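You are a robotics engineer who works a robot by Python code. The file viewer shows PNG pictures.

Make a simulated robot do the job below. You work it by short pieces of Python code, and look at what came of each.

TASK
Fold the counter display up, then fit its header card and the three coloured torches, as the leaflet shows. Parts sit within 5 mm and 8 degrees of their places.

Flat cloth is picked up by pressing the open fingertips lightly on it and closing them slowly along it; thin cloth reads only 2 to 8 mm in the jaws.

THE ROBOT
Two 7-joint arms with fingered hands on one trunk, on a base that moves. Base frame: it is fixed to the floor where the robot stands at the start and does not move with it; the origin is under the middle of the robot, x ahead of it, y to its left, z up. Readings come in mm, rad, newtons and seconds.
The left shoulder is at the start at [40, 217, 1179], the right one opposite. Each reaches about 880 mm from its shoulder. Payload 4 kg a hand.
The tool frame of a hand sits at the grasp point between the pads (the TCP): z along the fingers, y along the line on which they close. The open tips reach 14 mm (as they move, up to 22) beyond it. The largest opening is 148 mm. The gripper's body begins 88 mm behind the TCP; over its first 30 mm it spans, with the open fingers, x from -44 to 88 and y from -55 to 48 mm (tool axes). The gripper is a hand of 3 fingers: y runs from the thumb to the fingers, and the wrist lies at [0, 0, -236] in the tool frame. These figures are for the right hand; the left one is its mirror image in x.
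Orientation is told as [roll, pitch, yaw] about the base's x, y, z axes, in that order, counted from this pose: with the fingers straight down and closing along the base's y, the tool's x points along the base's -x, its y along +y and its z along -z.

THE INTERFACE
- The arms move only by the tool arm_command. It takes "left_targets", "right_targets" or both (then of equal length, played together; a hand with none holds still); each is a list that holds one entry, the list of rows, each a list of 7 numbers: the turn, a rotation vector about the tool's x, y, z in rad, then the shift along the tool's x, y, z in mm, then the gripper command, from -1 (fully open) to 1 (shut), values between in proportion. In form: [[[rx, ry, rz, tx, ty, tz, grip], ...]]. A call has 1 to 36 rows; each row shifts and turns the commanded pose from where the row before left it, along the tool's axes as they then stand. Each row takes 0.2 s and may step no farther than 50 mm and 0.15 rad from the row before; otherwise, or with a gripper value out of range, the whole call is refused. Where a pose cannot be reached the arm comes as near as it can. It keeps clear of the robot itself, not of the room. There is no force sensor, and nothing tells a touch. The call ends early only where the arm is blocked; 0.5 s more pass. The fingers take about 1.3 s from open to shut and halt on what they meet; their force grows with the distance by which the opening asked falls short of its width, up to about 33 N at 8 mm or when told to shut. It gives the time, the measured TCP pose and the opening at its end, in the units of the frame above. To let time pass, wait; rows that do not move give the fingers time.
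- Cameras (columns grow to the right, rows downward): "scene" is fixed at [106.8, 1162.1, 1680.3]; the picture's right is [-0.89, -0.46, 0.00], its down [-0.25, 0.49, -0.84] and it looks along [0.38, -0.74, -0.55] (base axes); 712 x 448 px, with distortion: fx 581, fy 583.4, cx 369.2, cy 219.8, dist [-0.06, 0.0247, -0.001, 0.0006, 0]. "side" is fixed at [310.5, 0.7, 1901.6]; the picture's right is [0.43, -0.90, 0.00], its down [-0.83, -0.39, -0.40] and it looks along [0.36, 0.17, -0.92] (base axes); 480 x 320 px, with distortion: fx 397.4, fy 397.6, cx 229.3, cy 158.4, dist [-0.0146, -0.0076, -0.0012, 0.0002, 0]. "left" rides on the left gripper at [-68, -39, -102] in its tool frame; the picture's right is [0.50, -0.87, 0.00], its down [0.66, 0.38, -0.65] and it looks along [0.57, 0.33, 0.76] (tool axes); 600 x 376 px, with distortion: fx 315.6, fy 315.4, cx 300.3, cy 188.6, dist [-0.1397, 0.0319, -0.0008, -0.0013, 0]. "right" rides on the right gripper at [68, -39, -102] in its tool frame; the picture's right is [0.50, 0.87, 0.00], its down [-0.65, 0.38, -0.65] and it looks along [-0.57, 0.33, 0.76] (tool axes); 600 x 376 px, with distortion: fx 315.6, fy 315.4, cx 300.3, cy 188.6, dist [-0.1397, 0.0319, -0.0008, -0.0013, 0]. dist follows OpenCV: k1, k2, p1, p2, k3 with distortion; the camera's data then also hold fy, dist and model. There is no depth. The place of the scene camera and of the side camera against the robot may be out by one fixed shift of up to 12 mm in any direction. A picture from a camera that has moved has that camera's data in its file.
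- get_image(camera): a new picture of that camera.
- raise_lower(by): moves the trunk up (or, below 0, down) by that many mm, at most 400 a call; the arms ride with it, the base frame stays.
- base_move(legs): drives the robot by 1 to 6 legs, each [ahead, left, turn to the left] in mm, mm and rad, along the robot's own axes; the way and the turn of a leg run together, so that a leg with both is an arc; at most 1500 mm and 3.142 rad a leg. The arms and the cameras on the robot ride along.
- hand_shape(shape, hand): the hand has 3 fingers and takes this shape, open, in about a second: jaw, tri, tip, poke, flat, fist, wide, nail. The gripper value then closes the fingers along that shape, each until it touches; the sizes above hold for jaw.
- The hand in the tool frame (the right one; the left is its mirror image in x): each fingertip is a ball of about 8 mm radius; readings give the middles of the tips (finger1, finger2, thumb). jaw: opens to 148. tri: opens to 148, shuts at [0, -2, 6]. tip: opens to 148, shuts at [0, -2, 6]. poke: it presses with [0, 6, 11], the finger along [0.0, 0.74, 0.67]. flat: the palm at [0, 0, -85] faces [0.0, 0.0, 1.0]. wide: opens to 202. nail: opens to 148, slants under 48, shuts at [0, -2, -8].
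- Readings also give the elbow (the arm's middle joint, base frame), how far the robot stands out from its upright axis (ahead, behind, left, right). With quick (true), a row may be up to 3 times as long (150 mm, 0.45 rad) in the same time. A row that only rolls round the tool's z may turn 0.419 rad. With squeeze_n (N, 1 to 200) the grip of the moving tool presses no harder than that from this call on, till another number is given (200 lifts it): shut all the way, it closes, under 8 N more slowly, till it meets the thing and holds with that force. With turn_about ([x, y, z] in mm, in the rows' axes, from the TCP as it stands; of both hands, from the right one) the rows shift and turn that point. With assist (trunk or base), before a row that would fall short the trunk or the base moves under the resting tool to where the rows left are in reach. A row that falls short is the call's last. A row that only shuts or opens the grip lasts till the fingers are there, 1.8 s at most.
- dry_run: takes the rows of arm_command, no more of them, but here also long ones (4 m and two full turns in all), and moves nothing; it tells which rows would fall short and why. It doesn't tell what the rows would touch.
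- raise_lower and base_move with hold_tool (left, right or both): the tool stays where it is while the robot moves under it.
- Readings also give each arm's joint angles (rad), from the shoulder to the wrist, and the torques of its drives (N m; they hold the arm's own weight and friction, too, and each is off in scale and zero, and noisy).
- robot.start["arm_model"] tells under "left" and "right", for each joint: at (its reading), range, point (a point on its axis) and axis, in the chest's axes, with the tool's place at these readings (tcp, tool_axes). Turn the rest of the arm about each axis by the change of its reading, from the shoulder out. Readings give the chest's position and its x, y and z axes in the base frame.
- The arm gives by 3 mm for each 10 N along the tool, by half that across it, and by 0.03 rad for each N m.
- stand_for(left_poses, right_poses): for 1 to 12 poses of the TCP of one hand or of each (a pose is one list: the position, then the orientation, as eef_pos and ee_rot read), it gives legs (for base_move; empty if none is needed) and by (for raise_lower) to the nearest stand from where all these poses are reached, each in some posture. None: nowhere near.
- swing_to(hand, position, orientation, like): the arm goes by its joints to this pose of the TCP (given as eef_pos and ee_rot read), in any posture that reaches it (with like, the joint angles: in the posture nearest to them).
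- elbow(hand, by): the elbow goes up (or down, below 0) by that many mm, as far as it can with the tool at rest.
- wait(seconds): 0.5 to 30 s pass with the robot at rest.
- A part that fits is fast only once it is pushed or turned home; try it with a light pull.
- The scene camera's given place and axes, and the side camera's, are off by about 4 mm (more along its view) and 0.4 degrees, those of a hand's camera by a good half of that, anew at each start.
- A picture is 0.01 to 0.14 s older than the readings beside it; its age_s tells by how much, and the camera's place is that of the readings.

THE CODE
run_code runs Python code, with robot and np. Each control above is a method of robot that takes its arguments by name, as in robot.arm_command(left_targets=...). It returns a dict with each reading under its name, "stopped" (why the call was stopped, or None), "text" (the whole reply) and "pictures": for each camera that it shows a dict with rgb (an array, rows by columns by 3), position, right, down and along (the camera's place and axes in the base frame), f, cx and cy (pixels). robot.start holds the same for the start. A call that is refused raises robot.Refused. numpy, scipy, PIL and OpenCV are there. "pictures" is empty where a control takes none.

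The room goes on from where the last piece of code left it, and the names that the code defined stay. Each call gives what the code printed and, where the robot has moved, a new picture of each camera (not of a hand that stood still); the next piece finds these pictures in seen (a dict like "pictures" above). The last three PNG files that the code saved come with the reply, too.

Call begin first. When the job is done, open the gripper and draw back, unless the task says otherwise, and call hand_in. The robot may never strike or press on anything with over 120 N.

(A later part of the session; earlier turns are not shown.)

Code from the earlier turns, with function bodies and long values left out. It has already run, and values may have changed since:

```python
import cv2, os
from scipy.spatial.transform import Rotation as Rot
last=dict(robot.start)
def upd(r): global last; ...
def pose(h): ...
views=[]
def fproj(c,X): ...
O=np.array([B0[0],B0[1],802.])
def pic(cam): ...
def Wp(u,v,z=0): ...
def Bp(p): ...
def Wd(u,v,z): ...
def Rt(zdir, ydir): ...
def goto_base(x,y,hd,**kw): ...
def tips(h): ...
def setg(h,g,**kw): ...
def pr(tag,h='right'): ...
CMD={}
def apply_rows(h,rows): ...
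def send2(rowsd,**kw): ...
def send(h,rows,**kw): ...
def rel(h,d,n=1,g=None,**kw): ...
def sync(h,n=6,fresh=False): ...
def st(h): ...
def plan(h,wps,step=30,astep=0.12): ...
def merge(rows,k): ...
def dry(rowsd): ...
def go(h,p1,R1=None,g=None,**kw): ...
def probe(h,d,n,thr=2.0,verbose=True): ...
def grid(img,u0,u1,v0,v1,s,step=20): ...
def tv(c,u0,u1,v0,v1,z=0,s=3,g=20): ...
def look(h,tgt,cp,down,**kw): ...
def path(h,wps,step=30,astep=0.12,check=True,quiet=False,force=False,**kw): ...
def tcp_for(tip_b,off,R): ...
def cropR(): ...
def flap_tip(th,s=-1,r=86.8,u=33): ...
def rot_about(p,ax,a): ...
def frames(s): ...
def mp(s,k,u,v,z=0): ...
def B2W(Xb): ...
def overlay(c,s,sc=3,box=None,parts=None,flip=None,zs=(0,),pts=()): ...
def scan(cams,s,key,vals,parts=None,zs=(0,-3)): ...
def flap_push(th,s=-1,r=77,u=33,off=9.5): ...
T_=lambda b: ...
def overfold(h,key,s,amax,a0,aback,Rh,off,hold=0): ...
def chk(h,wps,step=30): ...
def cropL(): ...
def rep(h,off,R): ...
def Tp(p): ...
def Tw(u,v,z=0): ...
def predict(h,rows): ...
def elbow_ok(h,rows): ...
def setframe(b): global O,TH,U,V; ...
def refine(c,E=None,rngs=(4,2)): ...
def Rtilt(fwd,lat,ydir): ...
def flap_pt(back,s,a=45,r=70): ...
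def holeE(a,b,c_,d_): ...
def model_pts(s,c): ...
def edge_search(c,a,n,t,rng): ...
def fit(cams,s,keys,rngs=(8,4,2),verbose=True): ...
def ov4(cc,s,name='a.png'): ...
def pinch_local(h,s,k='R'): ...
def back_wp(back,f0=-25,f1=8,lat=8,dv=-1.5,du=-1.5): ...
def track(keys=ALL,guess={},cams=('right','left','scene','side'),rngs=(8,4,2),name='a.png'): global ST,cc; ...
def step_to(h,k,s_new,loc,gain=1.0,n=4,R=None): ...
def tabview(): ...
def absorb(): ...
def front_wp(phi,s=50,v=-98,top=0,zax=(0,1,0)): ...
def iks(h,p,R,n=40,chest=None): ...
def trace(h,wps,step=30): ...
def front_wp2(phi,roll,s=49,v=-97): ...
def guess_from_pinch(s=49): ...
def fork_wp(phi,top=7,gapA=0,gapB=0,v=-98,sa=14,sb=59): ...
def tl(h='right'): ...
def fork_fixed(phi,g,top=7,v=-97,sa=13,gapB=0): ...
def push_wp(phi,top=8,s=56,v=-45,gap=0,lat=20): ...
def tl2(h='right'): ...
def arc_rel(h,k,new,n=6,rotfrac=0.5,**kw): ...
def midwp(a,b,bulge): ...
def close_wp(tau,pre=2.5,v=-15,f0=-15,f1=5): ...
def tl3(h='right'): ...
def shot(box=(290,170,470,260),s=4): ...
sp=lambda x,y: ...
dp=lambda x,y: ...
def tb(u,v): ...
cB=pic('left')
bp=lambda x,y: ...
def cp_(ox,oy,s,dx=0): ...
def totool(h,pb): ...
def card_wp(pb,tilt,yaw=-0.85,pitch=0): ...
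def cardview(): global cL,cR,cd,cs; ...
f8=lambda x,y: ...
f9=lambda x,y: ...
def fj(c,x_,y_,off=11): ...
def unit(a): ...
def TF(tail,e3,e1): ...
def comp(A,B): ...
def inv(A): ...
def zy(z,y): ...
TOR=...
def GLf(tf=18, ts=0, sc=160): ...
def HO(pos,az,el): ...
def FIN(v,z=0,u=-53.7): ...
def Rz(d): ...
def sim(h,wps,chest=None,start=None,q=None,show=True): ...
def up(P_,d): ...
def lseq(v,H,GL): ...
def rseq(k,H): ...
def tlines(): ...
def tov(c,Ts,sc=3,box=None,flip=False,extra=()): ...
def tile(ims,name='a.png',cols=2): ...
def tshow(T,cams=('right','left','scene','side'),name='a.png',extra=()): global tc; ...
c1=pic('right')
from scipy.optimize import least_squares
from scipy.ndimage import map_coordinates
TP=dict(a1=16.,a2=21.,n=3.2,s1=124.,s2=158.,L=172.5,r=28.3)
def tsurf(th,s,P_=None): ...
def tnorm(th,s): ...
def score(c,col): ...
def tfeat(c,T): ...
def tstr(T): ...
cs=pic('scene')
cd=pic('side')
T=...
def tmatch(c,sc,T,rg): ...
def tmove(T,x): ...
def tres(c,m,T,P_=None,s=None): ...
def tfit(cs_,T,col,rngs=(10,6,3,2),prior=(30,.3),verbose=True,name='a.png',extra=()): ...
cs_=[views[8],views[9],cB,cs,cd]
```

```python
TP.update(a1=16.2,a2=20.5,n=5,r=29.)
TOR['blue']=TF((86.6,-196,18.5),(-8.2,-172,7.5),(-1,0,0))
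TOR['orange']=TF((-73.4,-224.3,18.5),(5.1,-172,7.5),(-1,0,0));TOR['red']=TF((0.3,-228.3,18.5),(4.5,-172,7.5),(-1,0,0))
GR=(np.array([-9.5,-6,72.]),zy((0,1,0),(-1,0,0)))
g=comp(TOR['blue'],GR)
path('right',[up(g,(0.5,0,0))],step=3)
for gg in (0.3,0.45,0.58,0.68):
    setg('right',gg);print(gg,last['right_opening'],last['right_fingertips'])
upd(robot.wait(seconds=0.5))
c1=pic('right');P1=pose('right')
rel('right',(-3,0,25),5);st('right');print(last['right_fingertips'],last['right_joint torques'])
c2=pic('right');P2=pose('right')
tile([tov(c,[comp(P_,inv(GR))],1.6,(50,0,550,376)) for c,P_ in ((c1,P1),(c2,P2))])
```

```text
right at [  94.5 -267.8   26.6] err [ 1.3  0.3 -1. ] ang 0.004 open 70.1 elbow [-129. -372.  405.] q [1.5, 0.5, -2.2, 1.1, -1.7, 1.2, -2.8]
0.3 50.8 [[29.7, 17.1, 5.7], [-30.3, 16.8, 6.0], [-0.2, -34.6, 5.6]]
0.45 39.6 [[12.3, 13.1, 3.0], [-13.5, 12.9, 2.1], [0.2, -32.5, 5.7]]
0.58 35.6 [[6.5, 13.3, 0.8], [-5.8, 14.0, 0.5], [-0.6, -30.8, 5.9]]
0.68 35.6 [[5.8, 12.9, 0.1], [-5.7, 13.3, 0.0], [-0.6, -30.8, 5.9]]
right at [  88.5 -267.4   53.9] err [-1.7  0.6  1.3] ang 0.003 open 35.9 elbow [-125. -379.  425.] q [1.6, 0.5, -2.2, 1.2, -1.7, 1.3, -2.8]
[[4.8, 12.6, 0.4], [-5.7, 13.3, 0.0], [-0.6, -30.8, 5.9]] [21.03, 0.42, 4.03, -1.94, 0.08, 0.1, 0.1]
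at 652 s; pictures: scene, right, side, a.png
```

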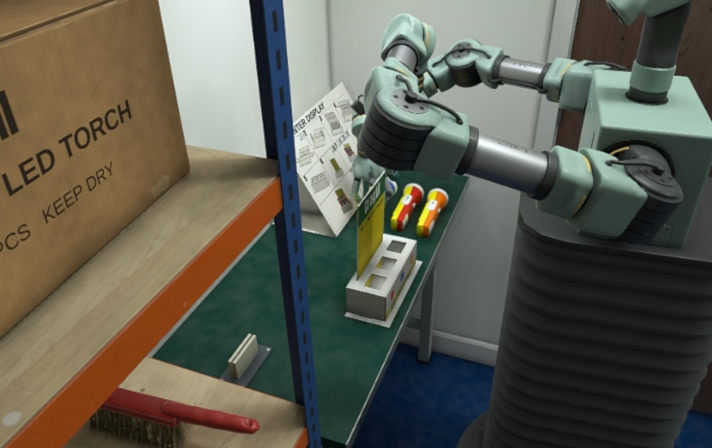

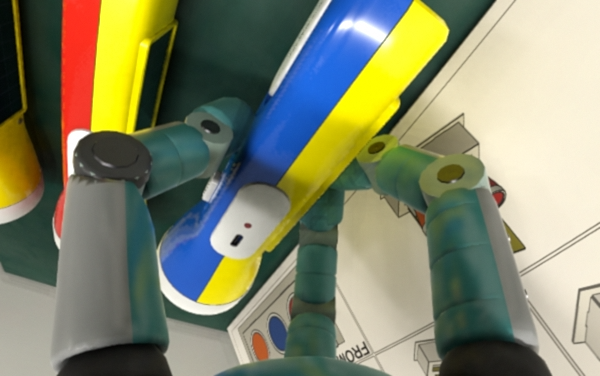

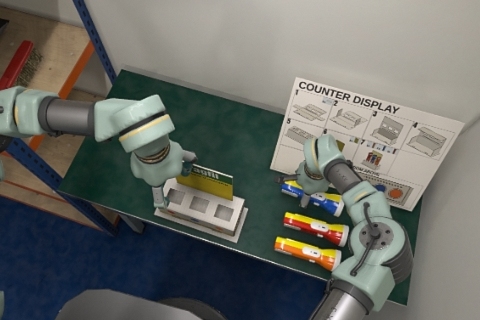

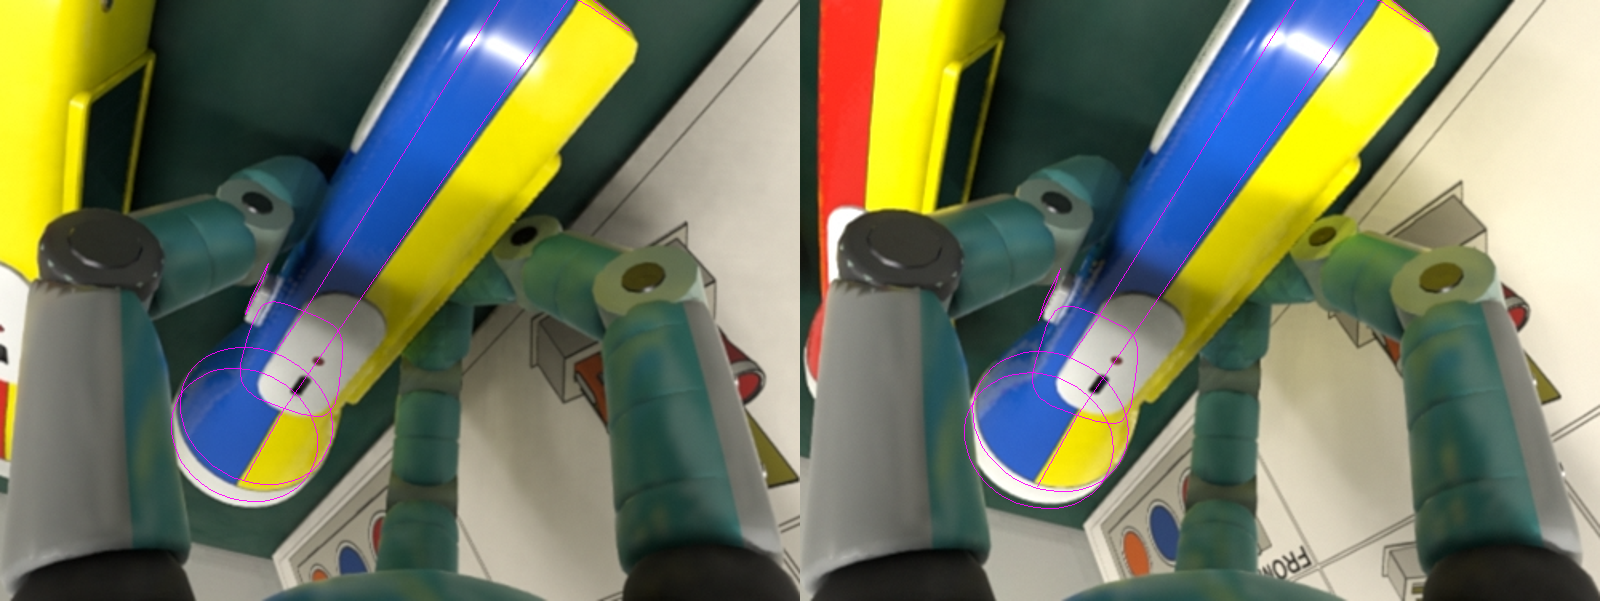

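```python
H0=HO((-10,-195,265),110,45)
path('right',[(Wp(70,-268,130),None)],step=15)
c3=pic('right')
path('right',[(Wp(0,-265,170),Rt((0,0,-1),(0,-1,0))),(Wp(-10,-250,220),Rt((0,0,-1),(-1,-.3,0)))],step=15,astep=0.1)
c4=pic('right');print(last['right_fingertips'])
tile([c3['rgb'],c4['rgb']])
sim('right',[comp(H0,GR)])
```

```text
right at [  68.8 -268.4  130.2] err [-1.2 -0.4  0.2] ang 0.003 open 35.5 elbow [-144. -407.  482.] q [1.8, 0.6, -2.2, 1.4, -1.7, 1.4, -2.7]
right at [ -10.3 -252.7  219.4] err [-0.3 -2.7 -0.6] ang 0.004 open 35.5 elbow [-188. -466.  519.] q [1.9, 0.8, -2.0, 1.8, -1.8, 1.6, 0.2]
[[5.9, 11.6, 0.8], [-6.1, 11.9, -0.2], [0.3, -30.7, 5.9]]
   [ -10. -195.  265.] q [1.7, 0.9, -1.7, 1.4, -1.2, 1.6, -0.3] m 0.62 e 0 elbow [-200. -513.  452.] cl -513
at 660 s; pictures: scene, right, side, a.png
```

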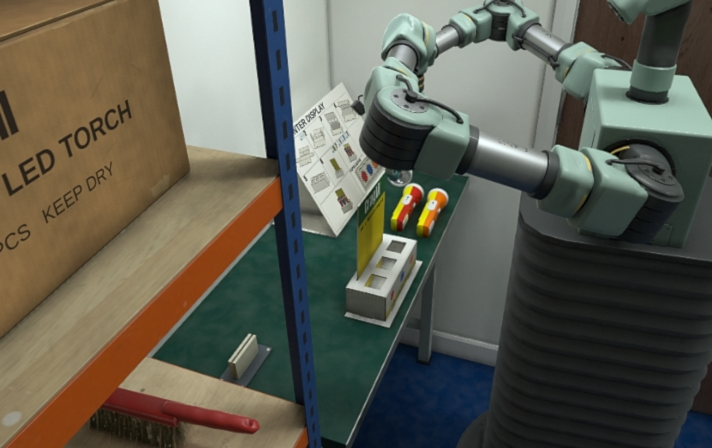

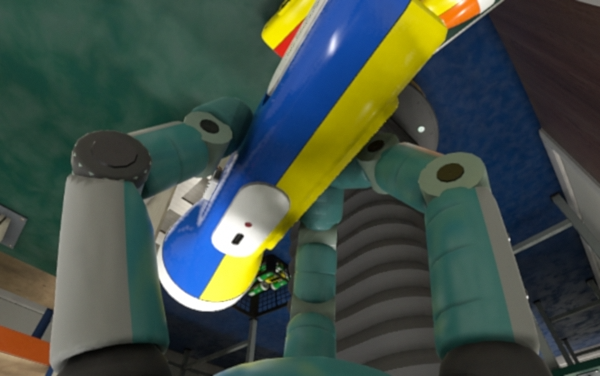

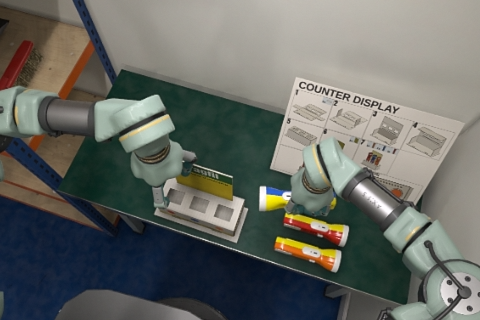

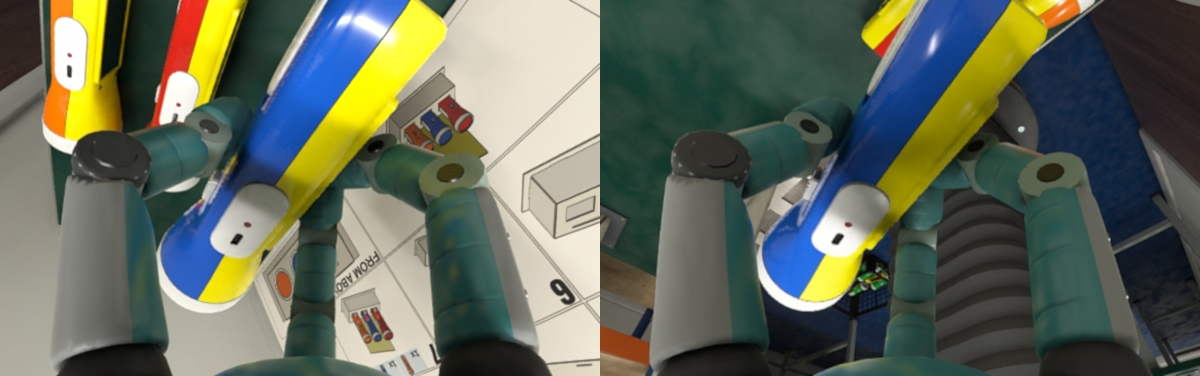

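```python
path('right',[(Wp(-10,-235,255),None),comp(H0,GR)],step=15,astep=0.08)
GL=GLf(18,0,157.5)
gl=comp(H0,GL);pre=(gl[0]-80*gl[1][:,2],gl[1]);print(Bp(pre[0]),Bp(gl[0]),tstr(H0))
setg('left',-0.2)
path('left',[(Wp(-70,0,385),Rt((0,-0.3,-1),(0,1,0))),pre],step=20)
tc={k:pic(k) for k in ('right','left','scene','side')}
Tb=tfit(list(tc.values()),H0,'blue')
```

```text
right at [  -8.7 -196.1  265.7] err [ 1.3 -1.1  0.7] ang 0.003 open 35.5 elbow [-199. -491.  451.] q [1.6, 0.9, -1.7, 1.5, -1.2, 1.6, -0.3]
[-18.01 -67.52 379.05] [ -22.84 -126.53  325.25] tail [  14.9 -235.6  209.8] head [ -26.8 -121.   331.8] e1 [0.94 0.34 0.  ]
left at [-18.9 -68.1 377.6] err [-0.8 -0.6 -1.4] ang 0.003 open 88.8 elbow [-166.  315.  431.] q [1.5, 0.3, -1.2, 1.5, -1.6, 1.5, -1.2]
n [62, 55, 34, 94] med res 0.74 tail [  14.3 -240.9  210.5] head [ -26.9 -121.7  328.2] e1 [ 0.94  0.34 -0.02]
at 667 s; pictures: scene, right, left, side, a.png
```

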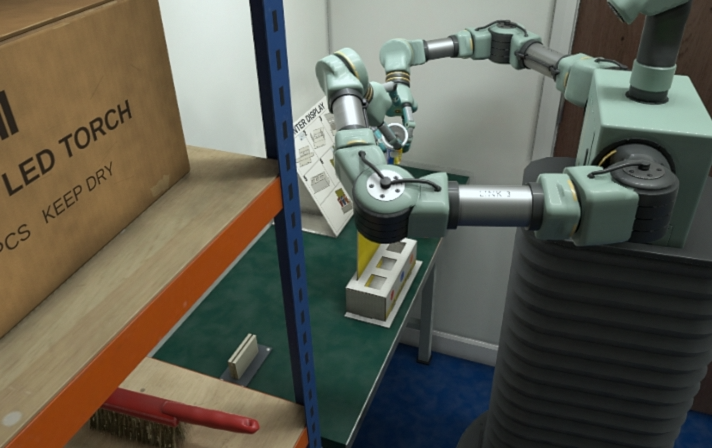

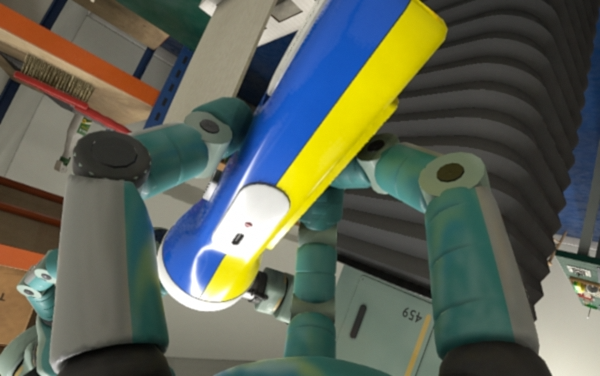

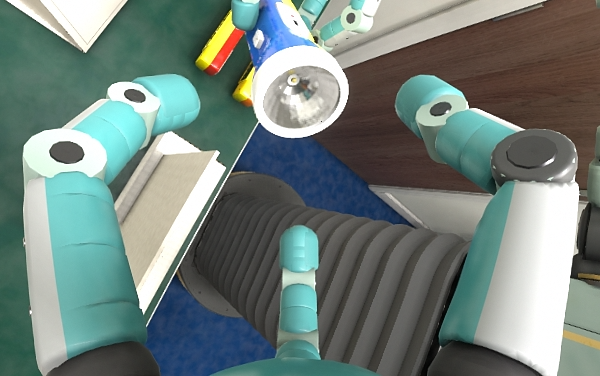

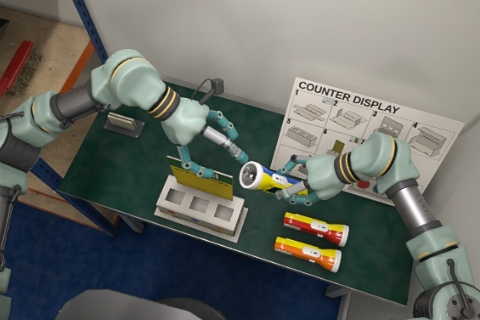

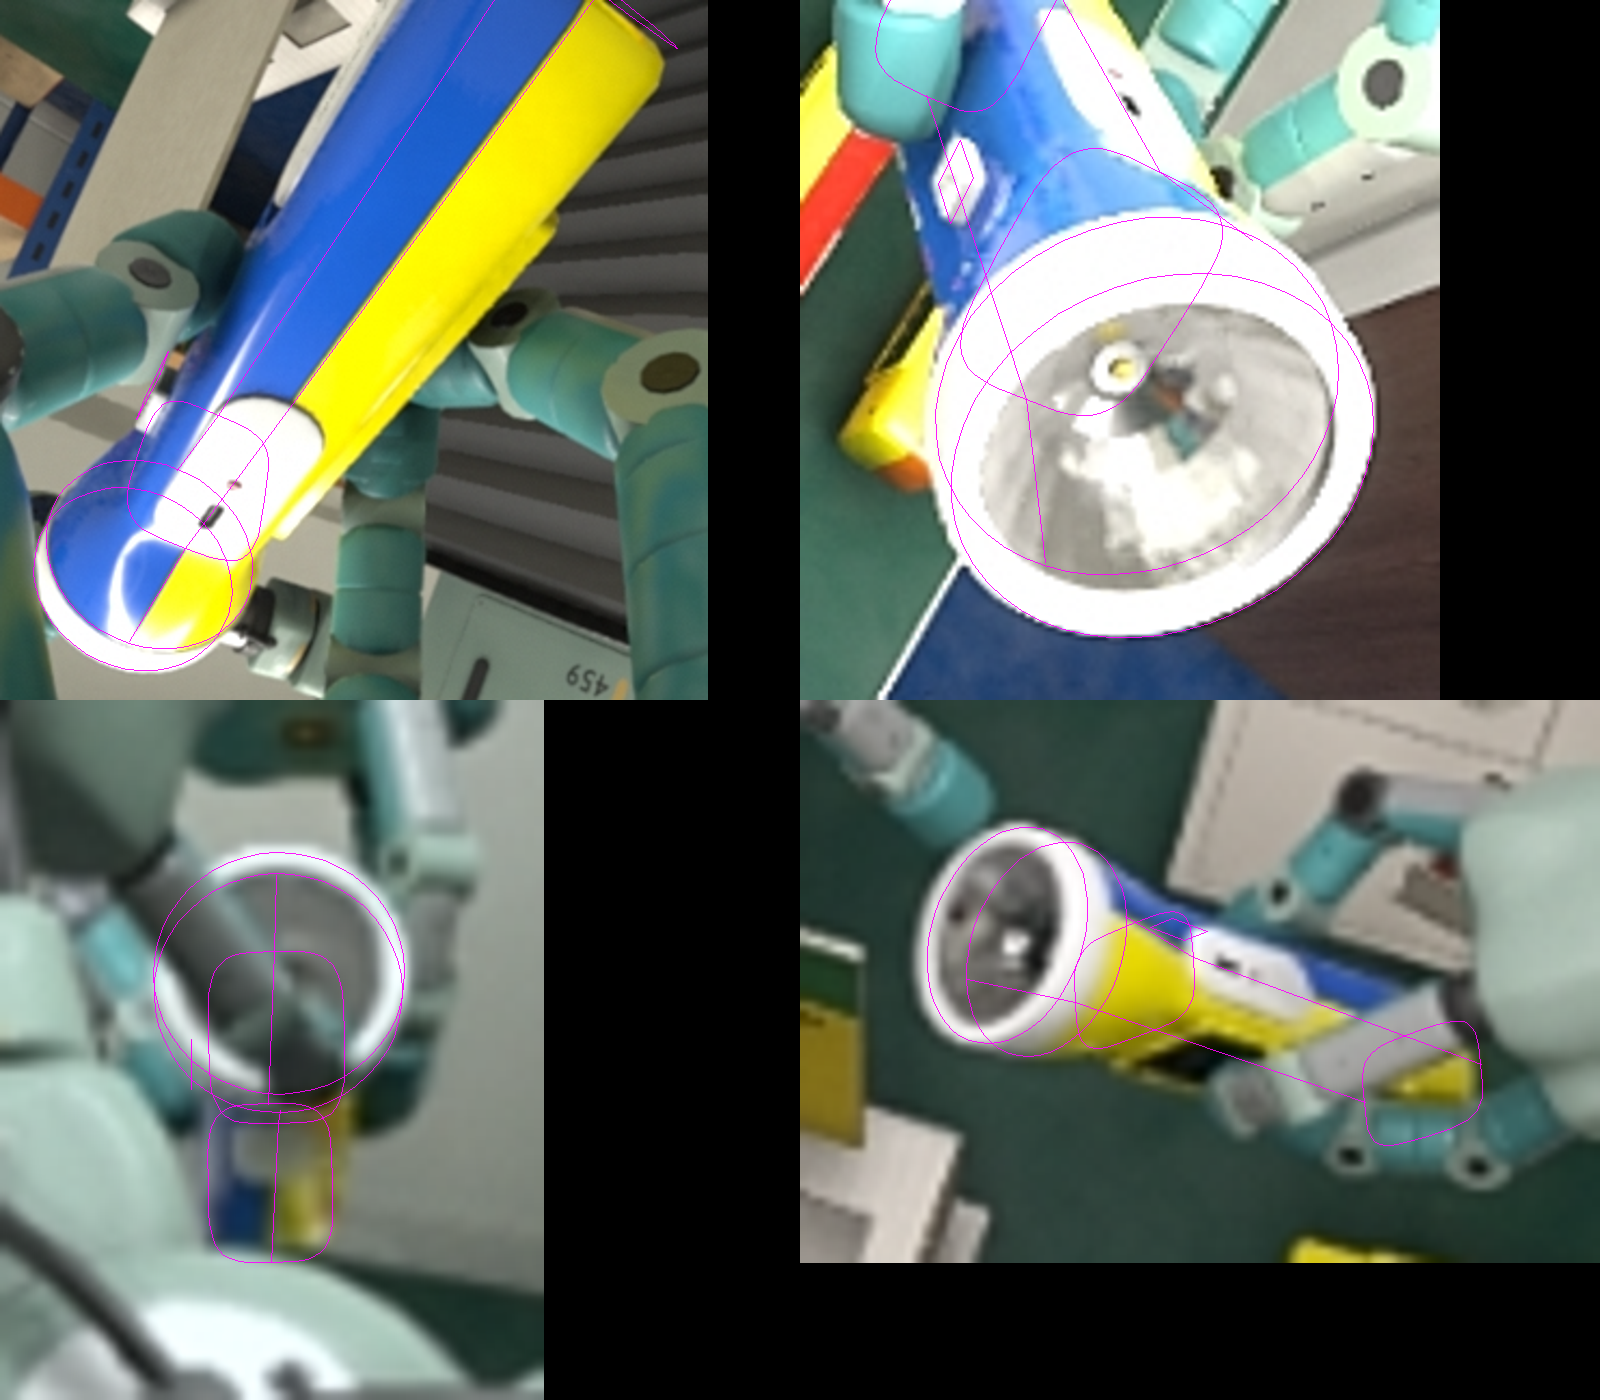

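```python
GL=GLf(18,0,155.5)
gl=comp(Tb,GL)
path('left',[(gl[0]-40*gl[1][:,2],gl[1])],step=12)
tc={k:pic(k) for k in ('right','left','scene','side')}
Tb=tfit(list(tc.values()),Tb,'blue',rngs=(4,3,2),name=None)
gl=comp(Tb,GL)
path('left',[gl],step=10)
setg('left',0.1)
tc={k:pic(k) for k in ('right','left','scene','side')}
Tb=tfit(list(tc.values()),Tb,'blue',rngs=(4,3,2))
def tipsT(h,T):
    p,R=pose(h);return [(T[1].T@(p+R@np.array(t)-T[0])).round(1) for t in last[h+'_fingertips']]
print(tipsT('left',Tb))
```

```text
left at [ -20.8 -100.6  347. ] err [-0.9 -2.3  0.9] ang 0.005 open 88.8 elbow [-163.  300.  408.] q [1.5, 0.3, -1.2, 1.5, -1.7, 1.4, -1.2]
n [62, 74, 32, 91] med res 0.76 tail [  15.4 -242.3  211.6] head [ -26.7 -121.9  327.8] e1 [ 0.93  0.36 -0.03]
left at [ -21.8 -130.3  322.6] err [ 0.4 -1.2  2.5] ang 0.005 open 88.8 elbow [-155.  280.  383.] q [1.4, 0.2, -1.2, 1.5, -1.7, 1.4, -1.1]
n [56, 82, 30, 75] med res 0.76 tail [  15.1 -239.2  210. ] head [ -25.8 -120.2  328. ] e1 [0.95 0.3  0.03]
[array([ 38.3,   0.5, 142.8]), array([-24.1,  30.9, 161.6]), array([-17.6, -42.2, 162.3])]
at 671 s; pictures: scene, left, side, a.png
```

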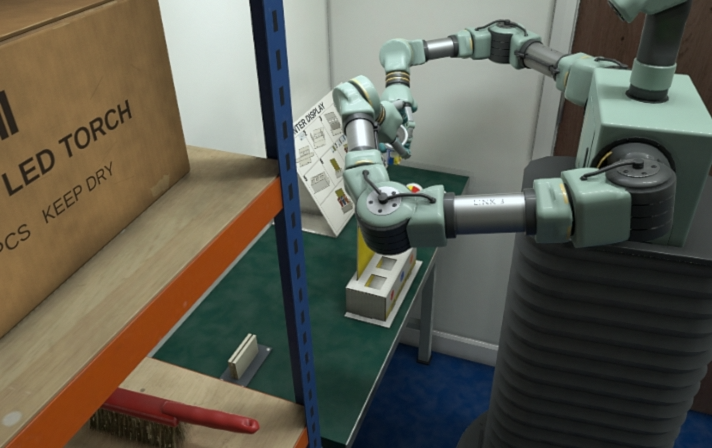

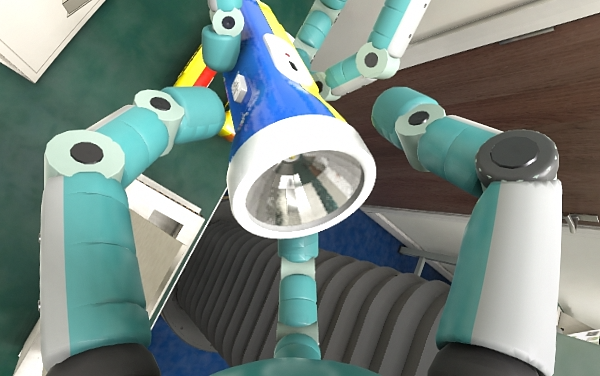

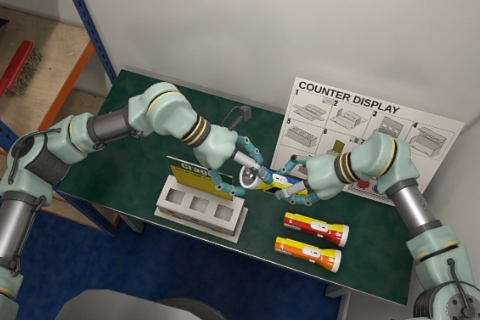

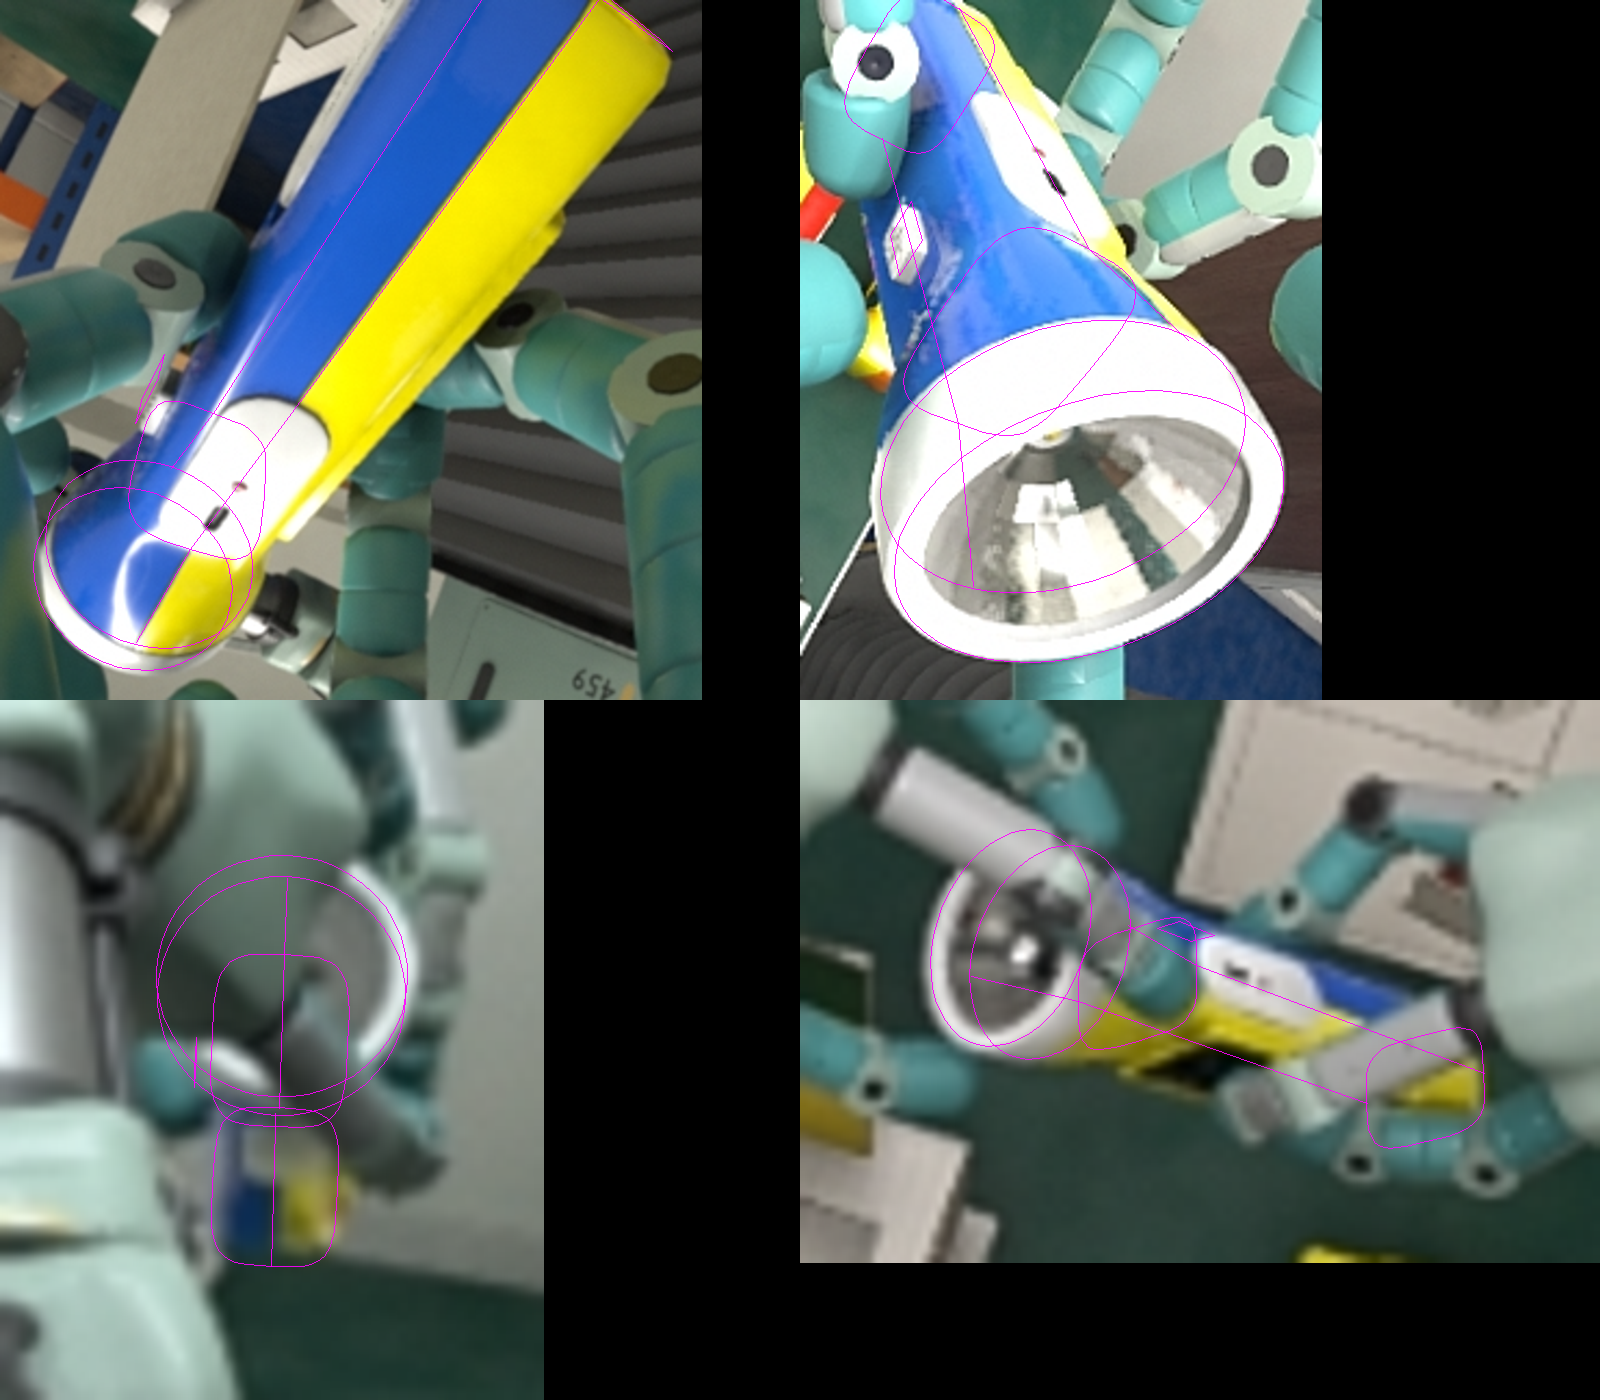

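```python
p,R=CMD['left'];go('left',p+Tb[1]@np.array([-1,3.2,0]),R)
for gg in (0.25,0.4,1):
    setg('left',gg,squeeze_n=200);print(gg,last['left_opening'],last['left_fingertips'],last['right_fingertips'])
upd(robot.wait(seconds=0.5))
tc={k:pic(k) for k in ('right','left','scene','side')}
Tb=tfit(list(tc.values()),Tb,'blue',rngs=(6,4,3,2));print(tipsT('left',Tb));st('left');st('right')
```

```text
left at [ -24.8 -130.7  317.4] err [-1.  -3.3 -0.3] ang 0.005 open 66.9 elbow [-157.  278.  382.] q [1.4, 0.2, -1.2, 1.5, -1.7, 1.3, -1.1]
0.25 56.5 [[-32.2, 17.8, 5.6], [31.9, 18.4, 6.1], [0.0, -37.6, 7.2]] [[5.9, 11.6, 0.8], [-5.4, 12.7, 1.0], [0.3, -30.7, 5.9]]
0.4 49.8 [[-27.9, 15.8, 5.1], [27.0, 16.3, 4.7], [0.3, -31.1, 4.6]] [[5.9, 11.6, 0.8], [-5.4, 12.7, 1.0], [0.3, -30.7, 5.9]]
1 49.9 [[-27.9, 15.8, 5.1], [27.0, 16.3, 4.7], [0.3, -31.1, 4.6]] [[5.9, 11.6, 0.8], [-5.4, 12.7, 1.0], [0.3, -30.7, 5.9]]
n [68, 85, 34, 75] med res 0.73 tail [  13.1 -242.   213.2] head [ -25.3 -117.8  326.5] e1 [ 0.94  0.33 -0.04]
[array([ 26.6,   0.2, 145.4]), array([-19. ,  25.7, 158.9]), array([-18. , -28.6, 157.6])]
left at [ -24.  -129.6  318.4] err [-0.2 -2.2  0.7] ang 0.005 open 49.9 elbow [-158.  279.  382.] q [1.4, 0.2, -1.2, 1.5, -1.7, 1.3, -1.1]
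right at [  -9.8 -195.5  264.5] err [ 0.2 -0.5 -0.5] ang 0.003 open 35.2 elbow [-199. -493.  451.] q [1.6, 0.9, -1.7, 1.5, -1.2, 1.6, -0.3]
at 676 s; pictures: scene, left, side, a.png
```

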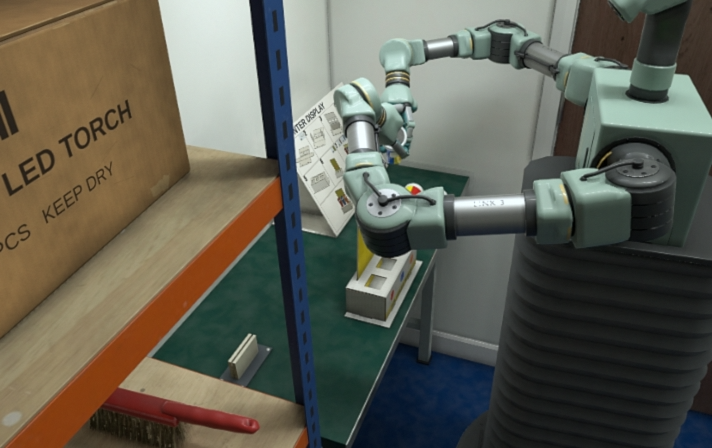

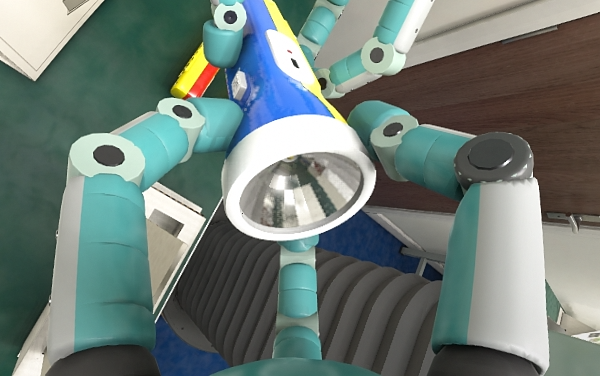

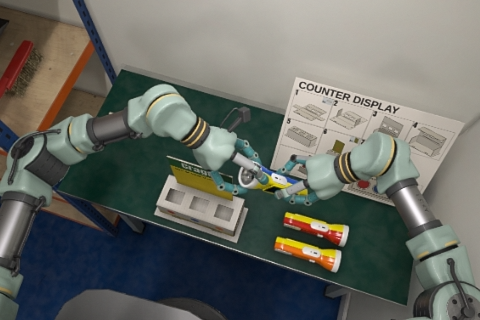

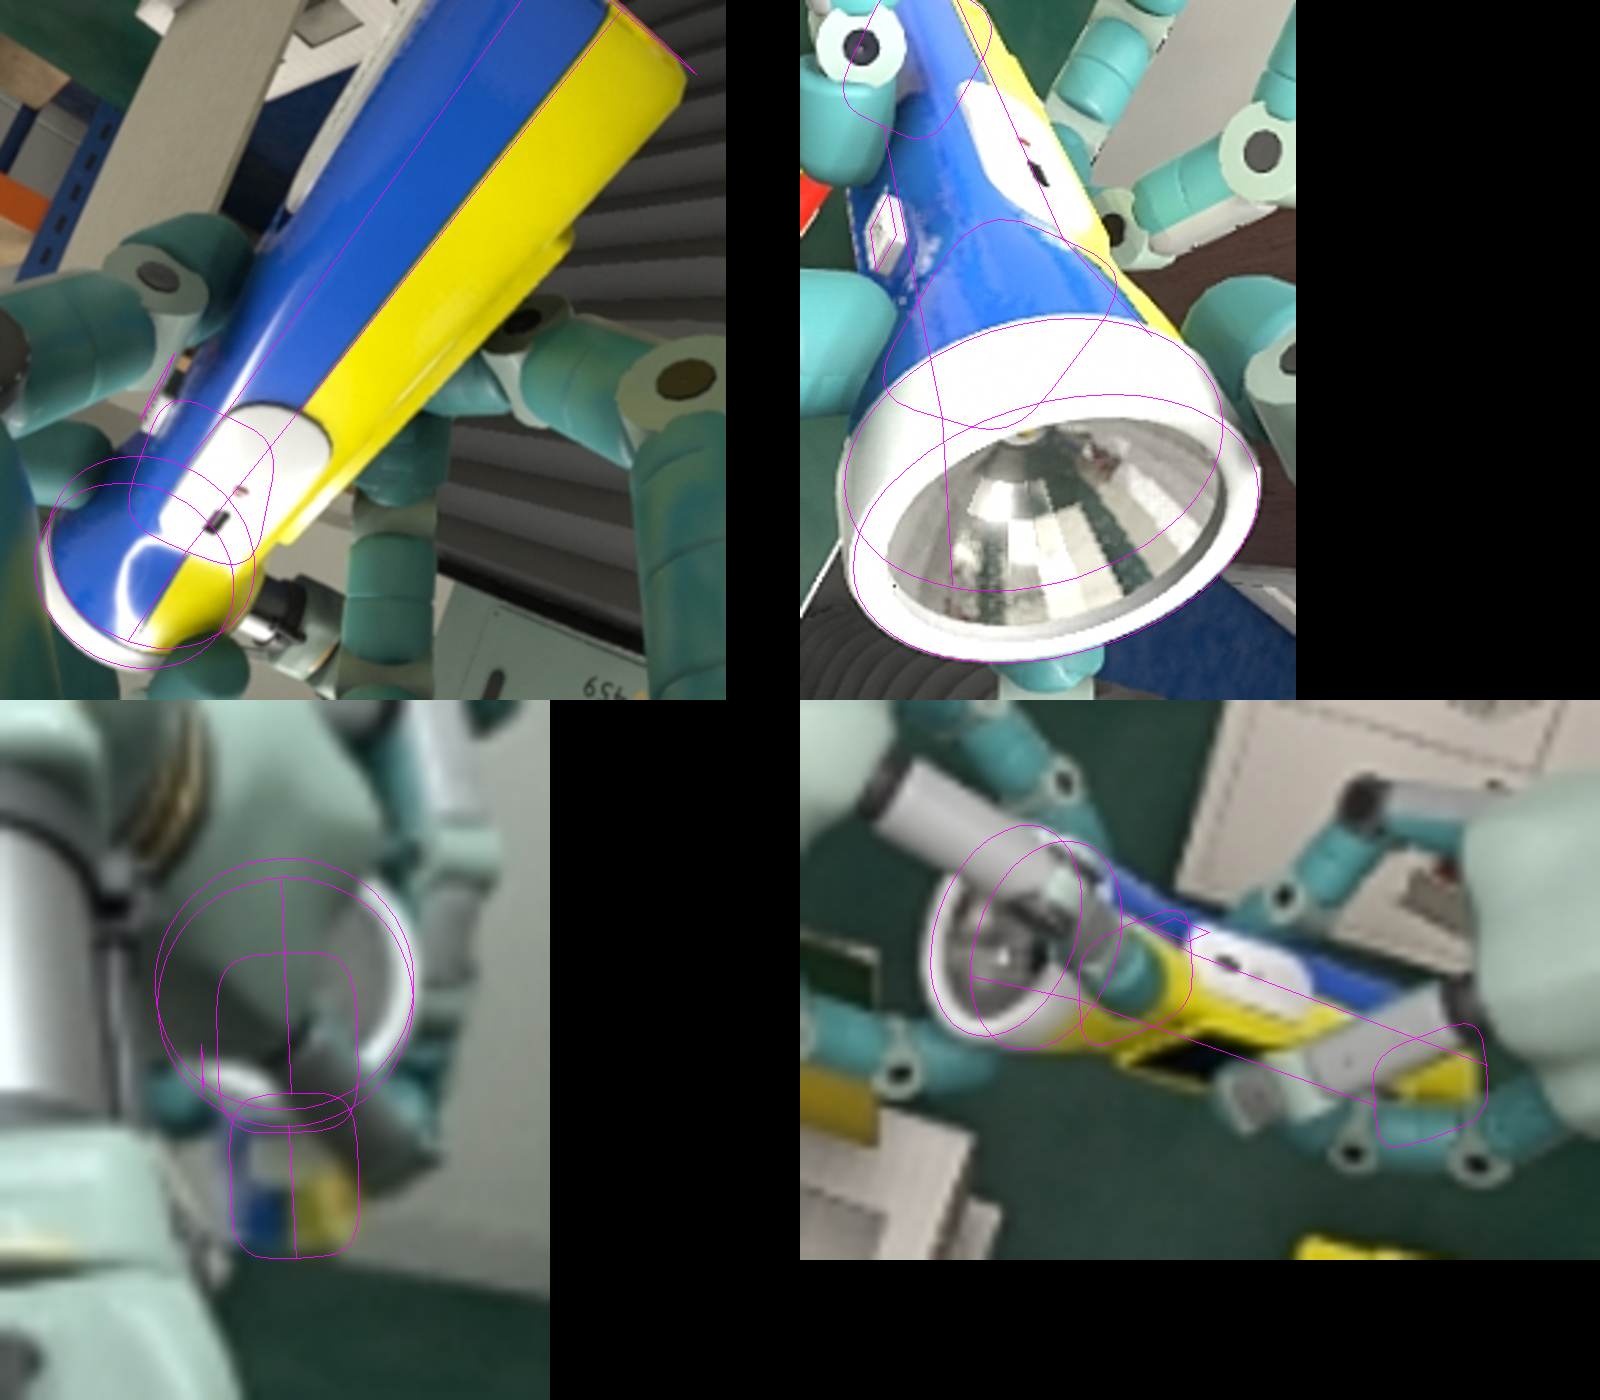

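```python
c1=pic('left')
setg('right',0.4);setg('right',0.2);setg('right',0.0)
c2=pic('left');print(last['left_fingertips'],last['right_fingertips'])
p,R=CMD['right'];go('right',p-70*R[:,2],R,step=12)
tc={k:pic(k) for k in ('right','left','scene','side')}
Tb=tfit(list(tc.values()),Tb,'blue',rngs=(10,6,3,2));print(tipsT('left',Tb))
tile([c1['rgb'],c2['rgb']],'b.png')
```

```text
[[-27.9, 15.7, 5.0], [26.4, 16.7, 4.3], [0.3, -31.1, 4.6]] [[38.3, 22.2, 6.6], [-38.8, 22.3, 7.0], [-0.4, -43.7, 5.4]]
right at [   7.  -243.4  313.4] err [ 0.1 -1.9 -1.1] ang 0.003 open 73.5 elbow [-203. -495.  476.] q [1.7, 0.9, -1.7, 1.3, -1.3, 1.8, -0.5]
n [61, 70, 26, 104] med res 0.62 tail [  10.9 -239.4  211.8] head [ -24.9 -116.7  327.7] e1 [ 0.95  0.32 -0.05]
[array([ 26.9,   0.4, 143.4]), array([-19.5,  25.7, 156. ]), array([-18.1, -28.3, 156.3])]
at 681 s; pictures: scene, right, side, a.png, b.png
```

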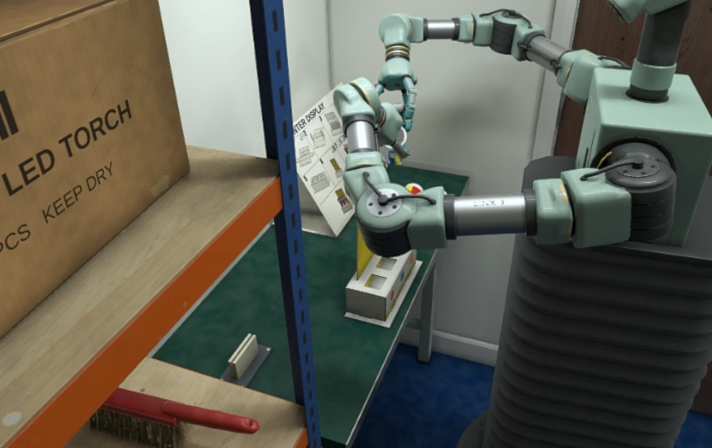

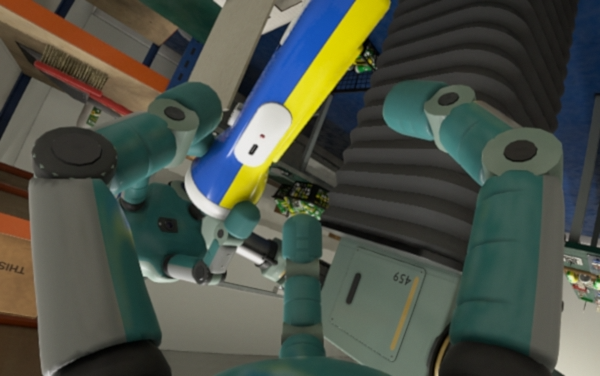

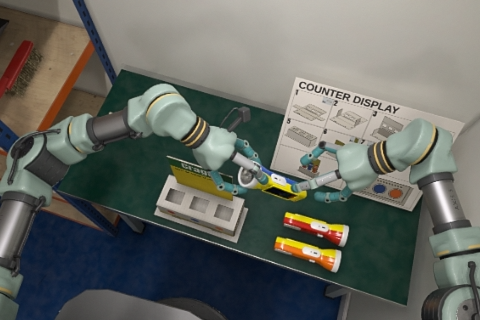

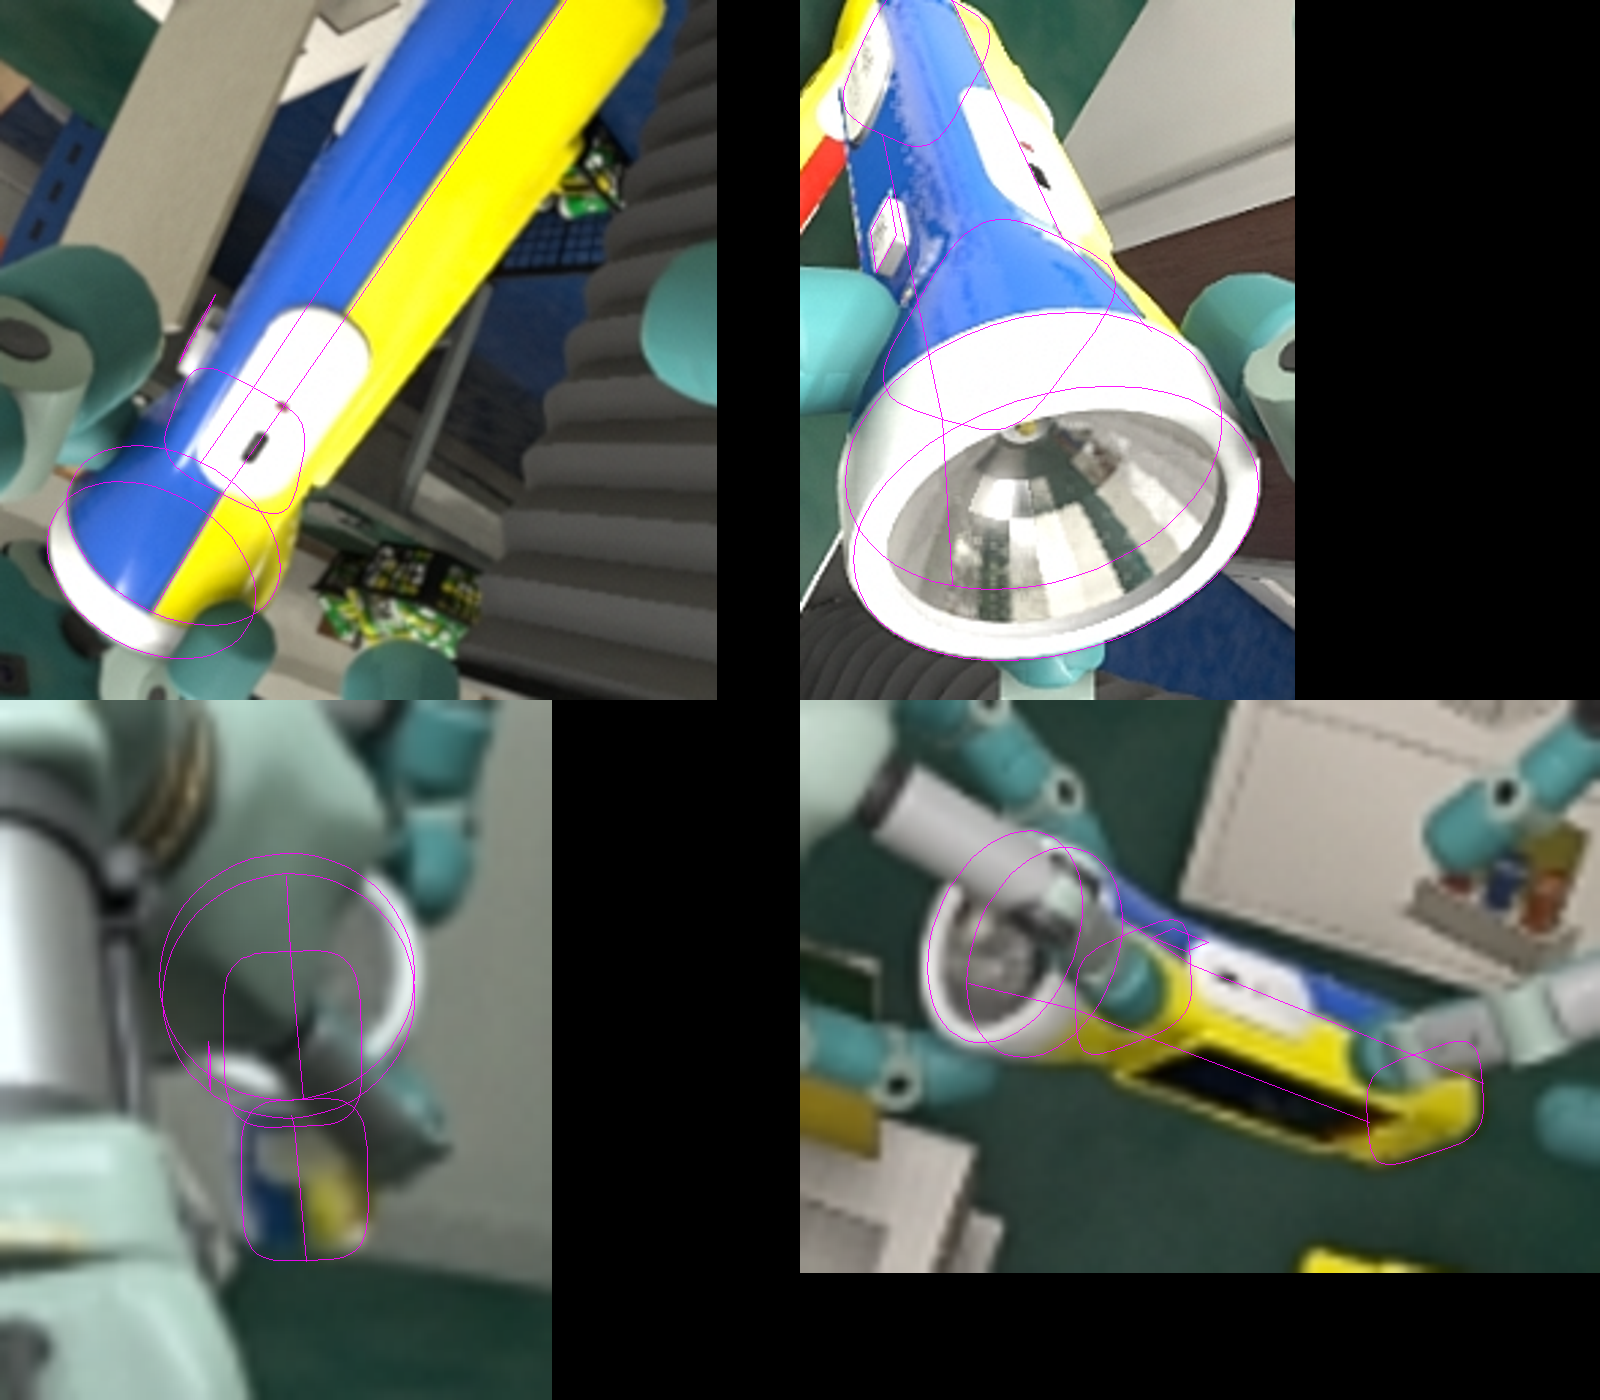

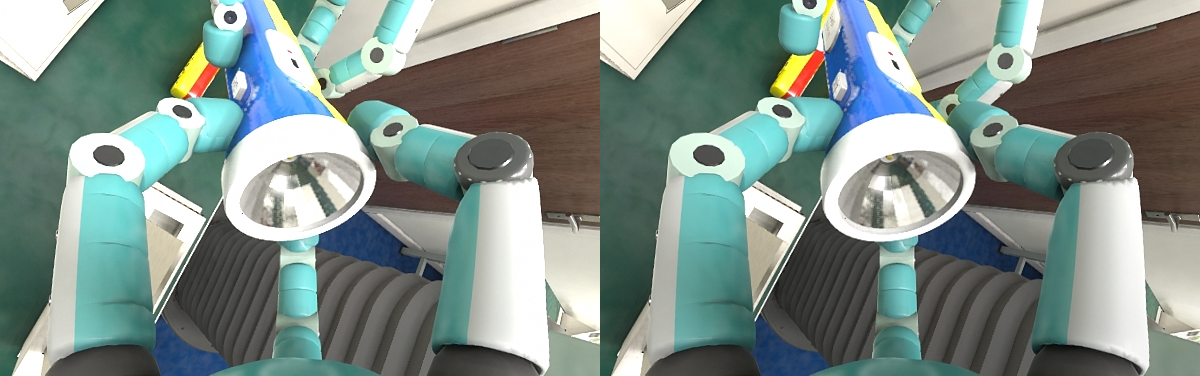

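```python
GLm=comp(inv(Tb),CMD['left']);print(GLm[0].round(1),GLm[1].round(2))
def TU(tail,az,tilt=0,lat=0):
    a=np.radians(az);return TF(tail,(-np.tan(np.radians(tilt)),np.tan(np.radians(lat)),1),(np.cos(a),np.sin(a),0))
wps=[comp(T,GLm) for T in [up(Tb,(-110,10,0)),TU((-160,-80,160),25),TU((-160,-60,150),75),TU((-150,-40,140),125),TU((-140,-10,120),180,4)]]
sim('left',wps+[comp(TU((-52,0,85),180,4),GLm),comp(TU((-53.7,0,0),180,0),GLm)])
path('left',wps[:2],step=20,astep=0.1)
tshow(comp(CMD['left'],inv(GLm)),('left','scene','side'))
```

```text
[ -1.9   0.5 158. ] [[-0.85  0.45 -0.27]
 [ 0.47  0.88 -0.  ]
 [ 0.24 -0.13 -0.96]]
   [-134. -117.  318.] q [1.3, 0.4, -1.2, 2.0, -1.9, 1.3, -0.7] m 0.51 e 0 elbow [-170.  298.  364.] cl 168
   [-162.  -80.  318.] q [1.8, 0.1, -1.5, 1.7, -1.7, 1.9, -0.7] m 0.51 e 0 elbow [-146.  200.  512.] cl 177
   [-161.  -62.  308.] q [1.7, 0.2, -1.4, 2.0, -1.9, 1.8, 0.3] m 0.55 e 0 elbow [-150.  252.  480.] cl 202
   [-149.  -42.  298.] q [1.6, 0.3, -1.3, 2.1, -2.2, 1.9, 1.3] m 0.38 e 0 elbow [-152.  261.  472.] cl 192
   [-149.  -10.  278.] q [1.7, 0.2, -1.4, 2.2, -2.5, 2.2, 2.2] m 0.27 e 0 elbow [-145.  233.  473.] cl 196
   [-61.  -0. 243.] q [1.6, 0.3, -1.5, 2.0, -2.6, 2.0, 2.0] m 0.30 e 0 elbow [-148.  255.  444.] cl 199
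   [-52.  -0. 158.] q [1.4, 0.3, -1.6, 1.9, -2.6, 1.9, 2.0] m 0.24 e 0 elbow [-152.  253.  384.] cl 199
left at [-160.8  -80.9  318.9] err [ 1.1 -0.5  0.9] ang 0.006 open 50.1 elbow [-154.  222.  519.] q [1.8, 0.1, -1.5, 1.7, -1.7, 1.9, -0.7]
at 684 s; pictures: scene, left, side, a.png
```

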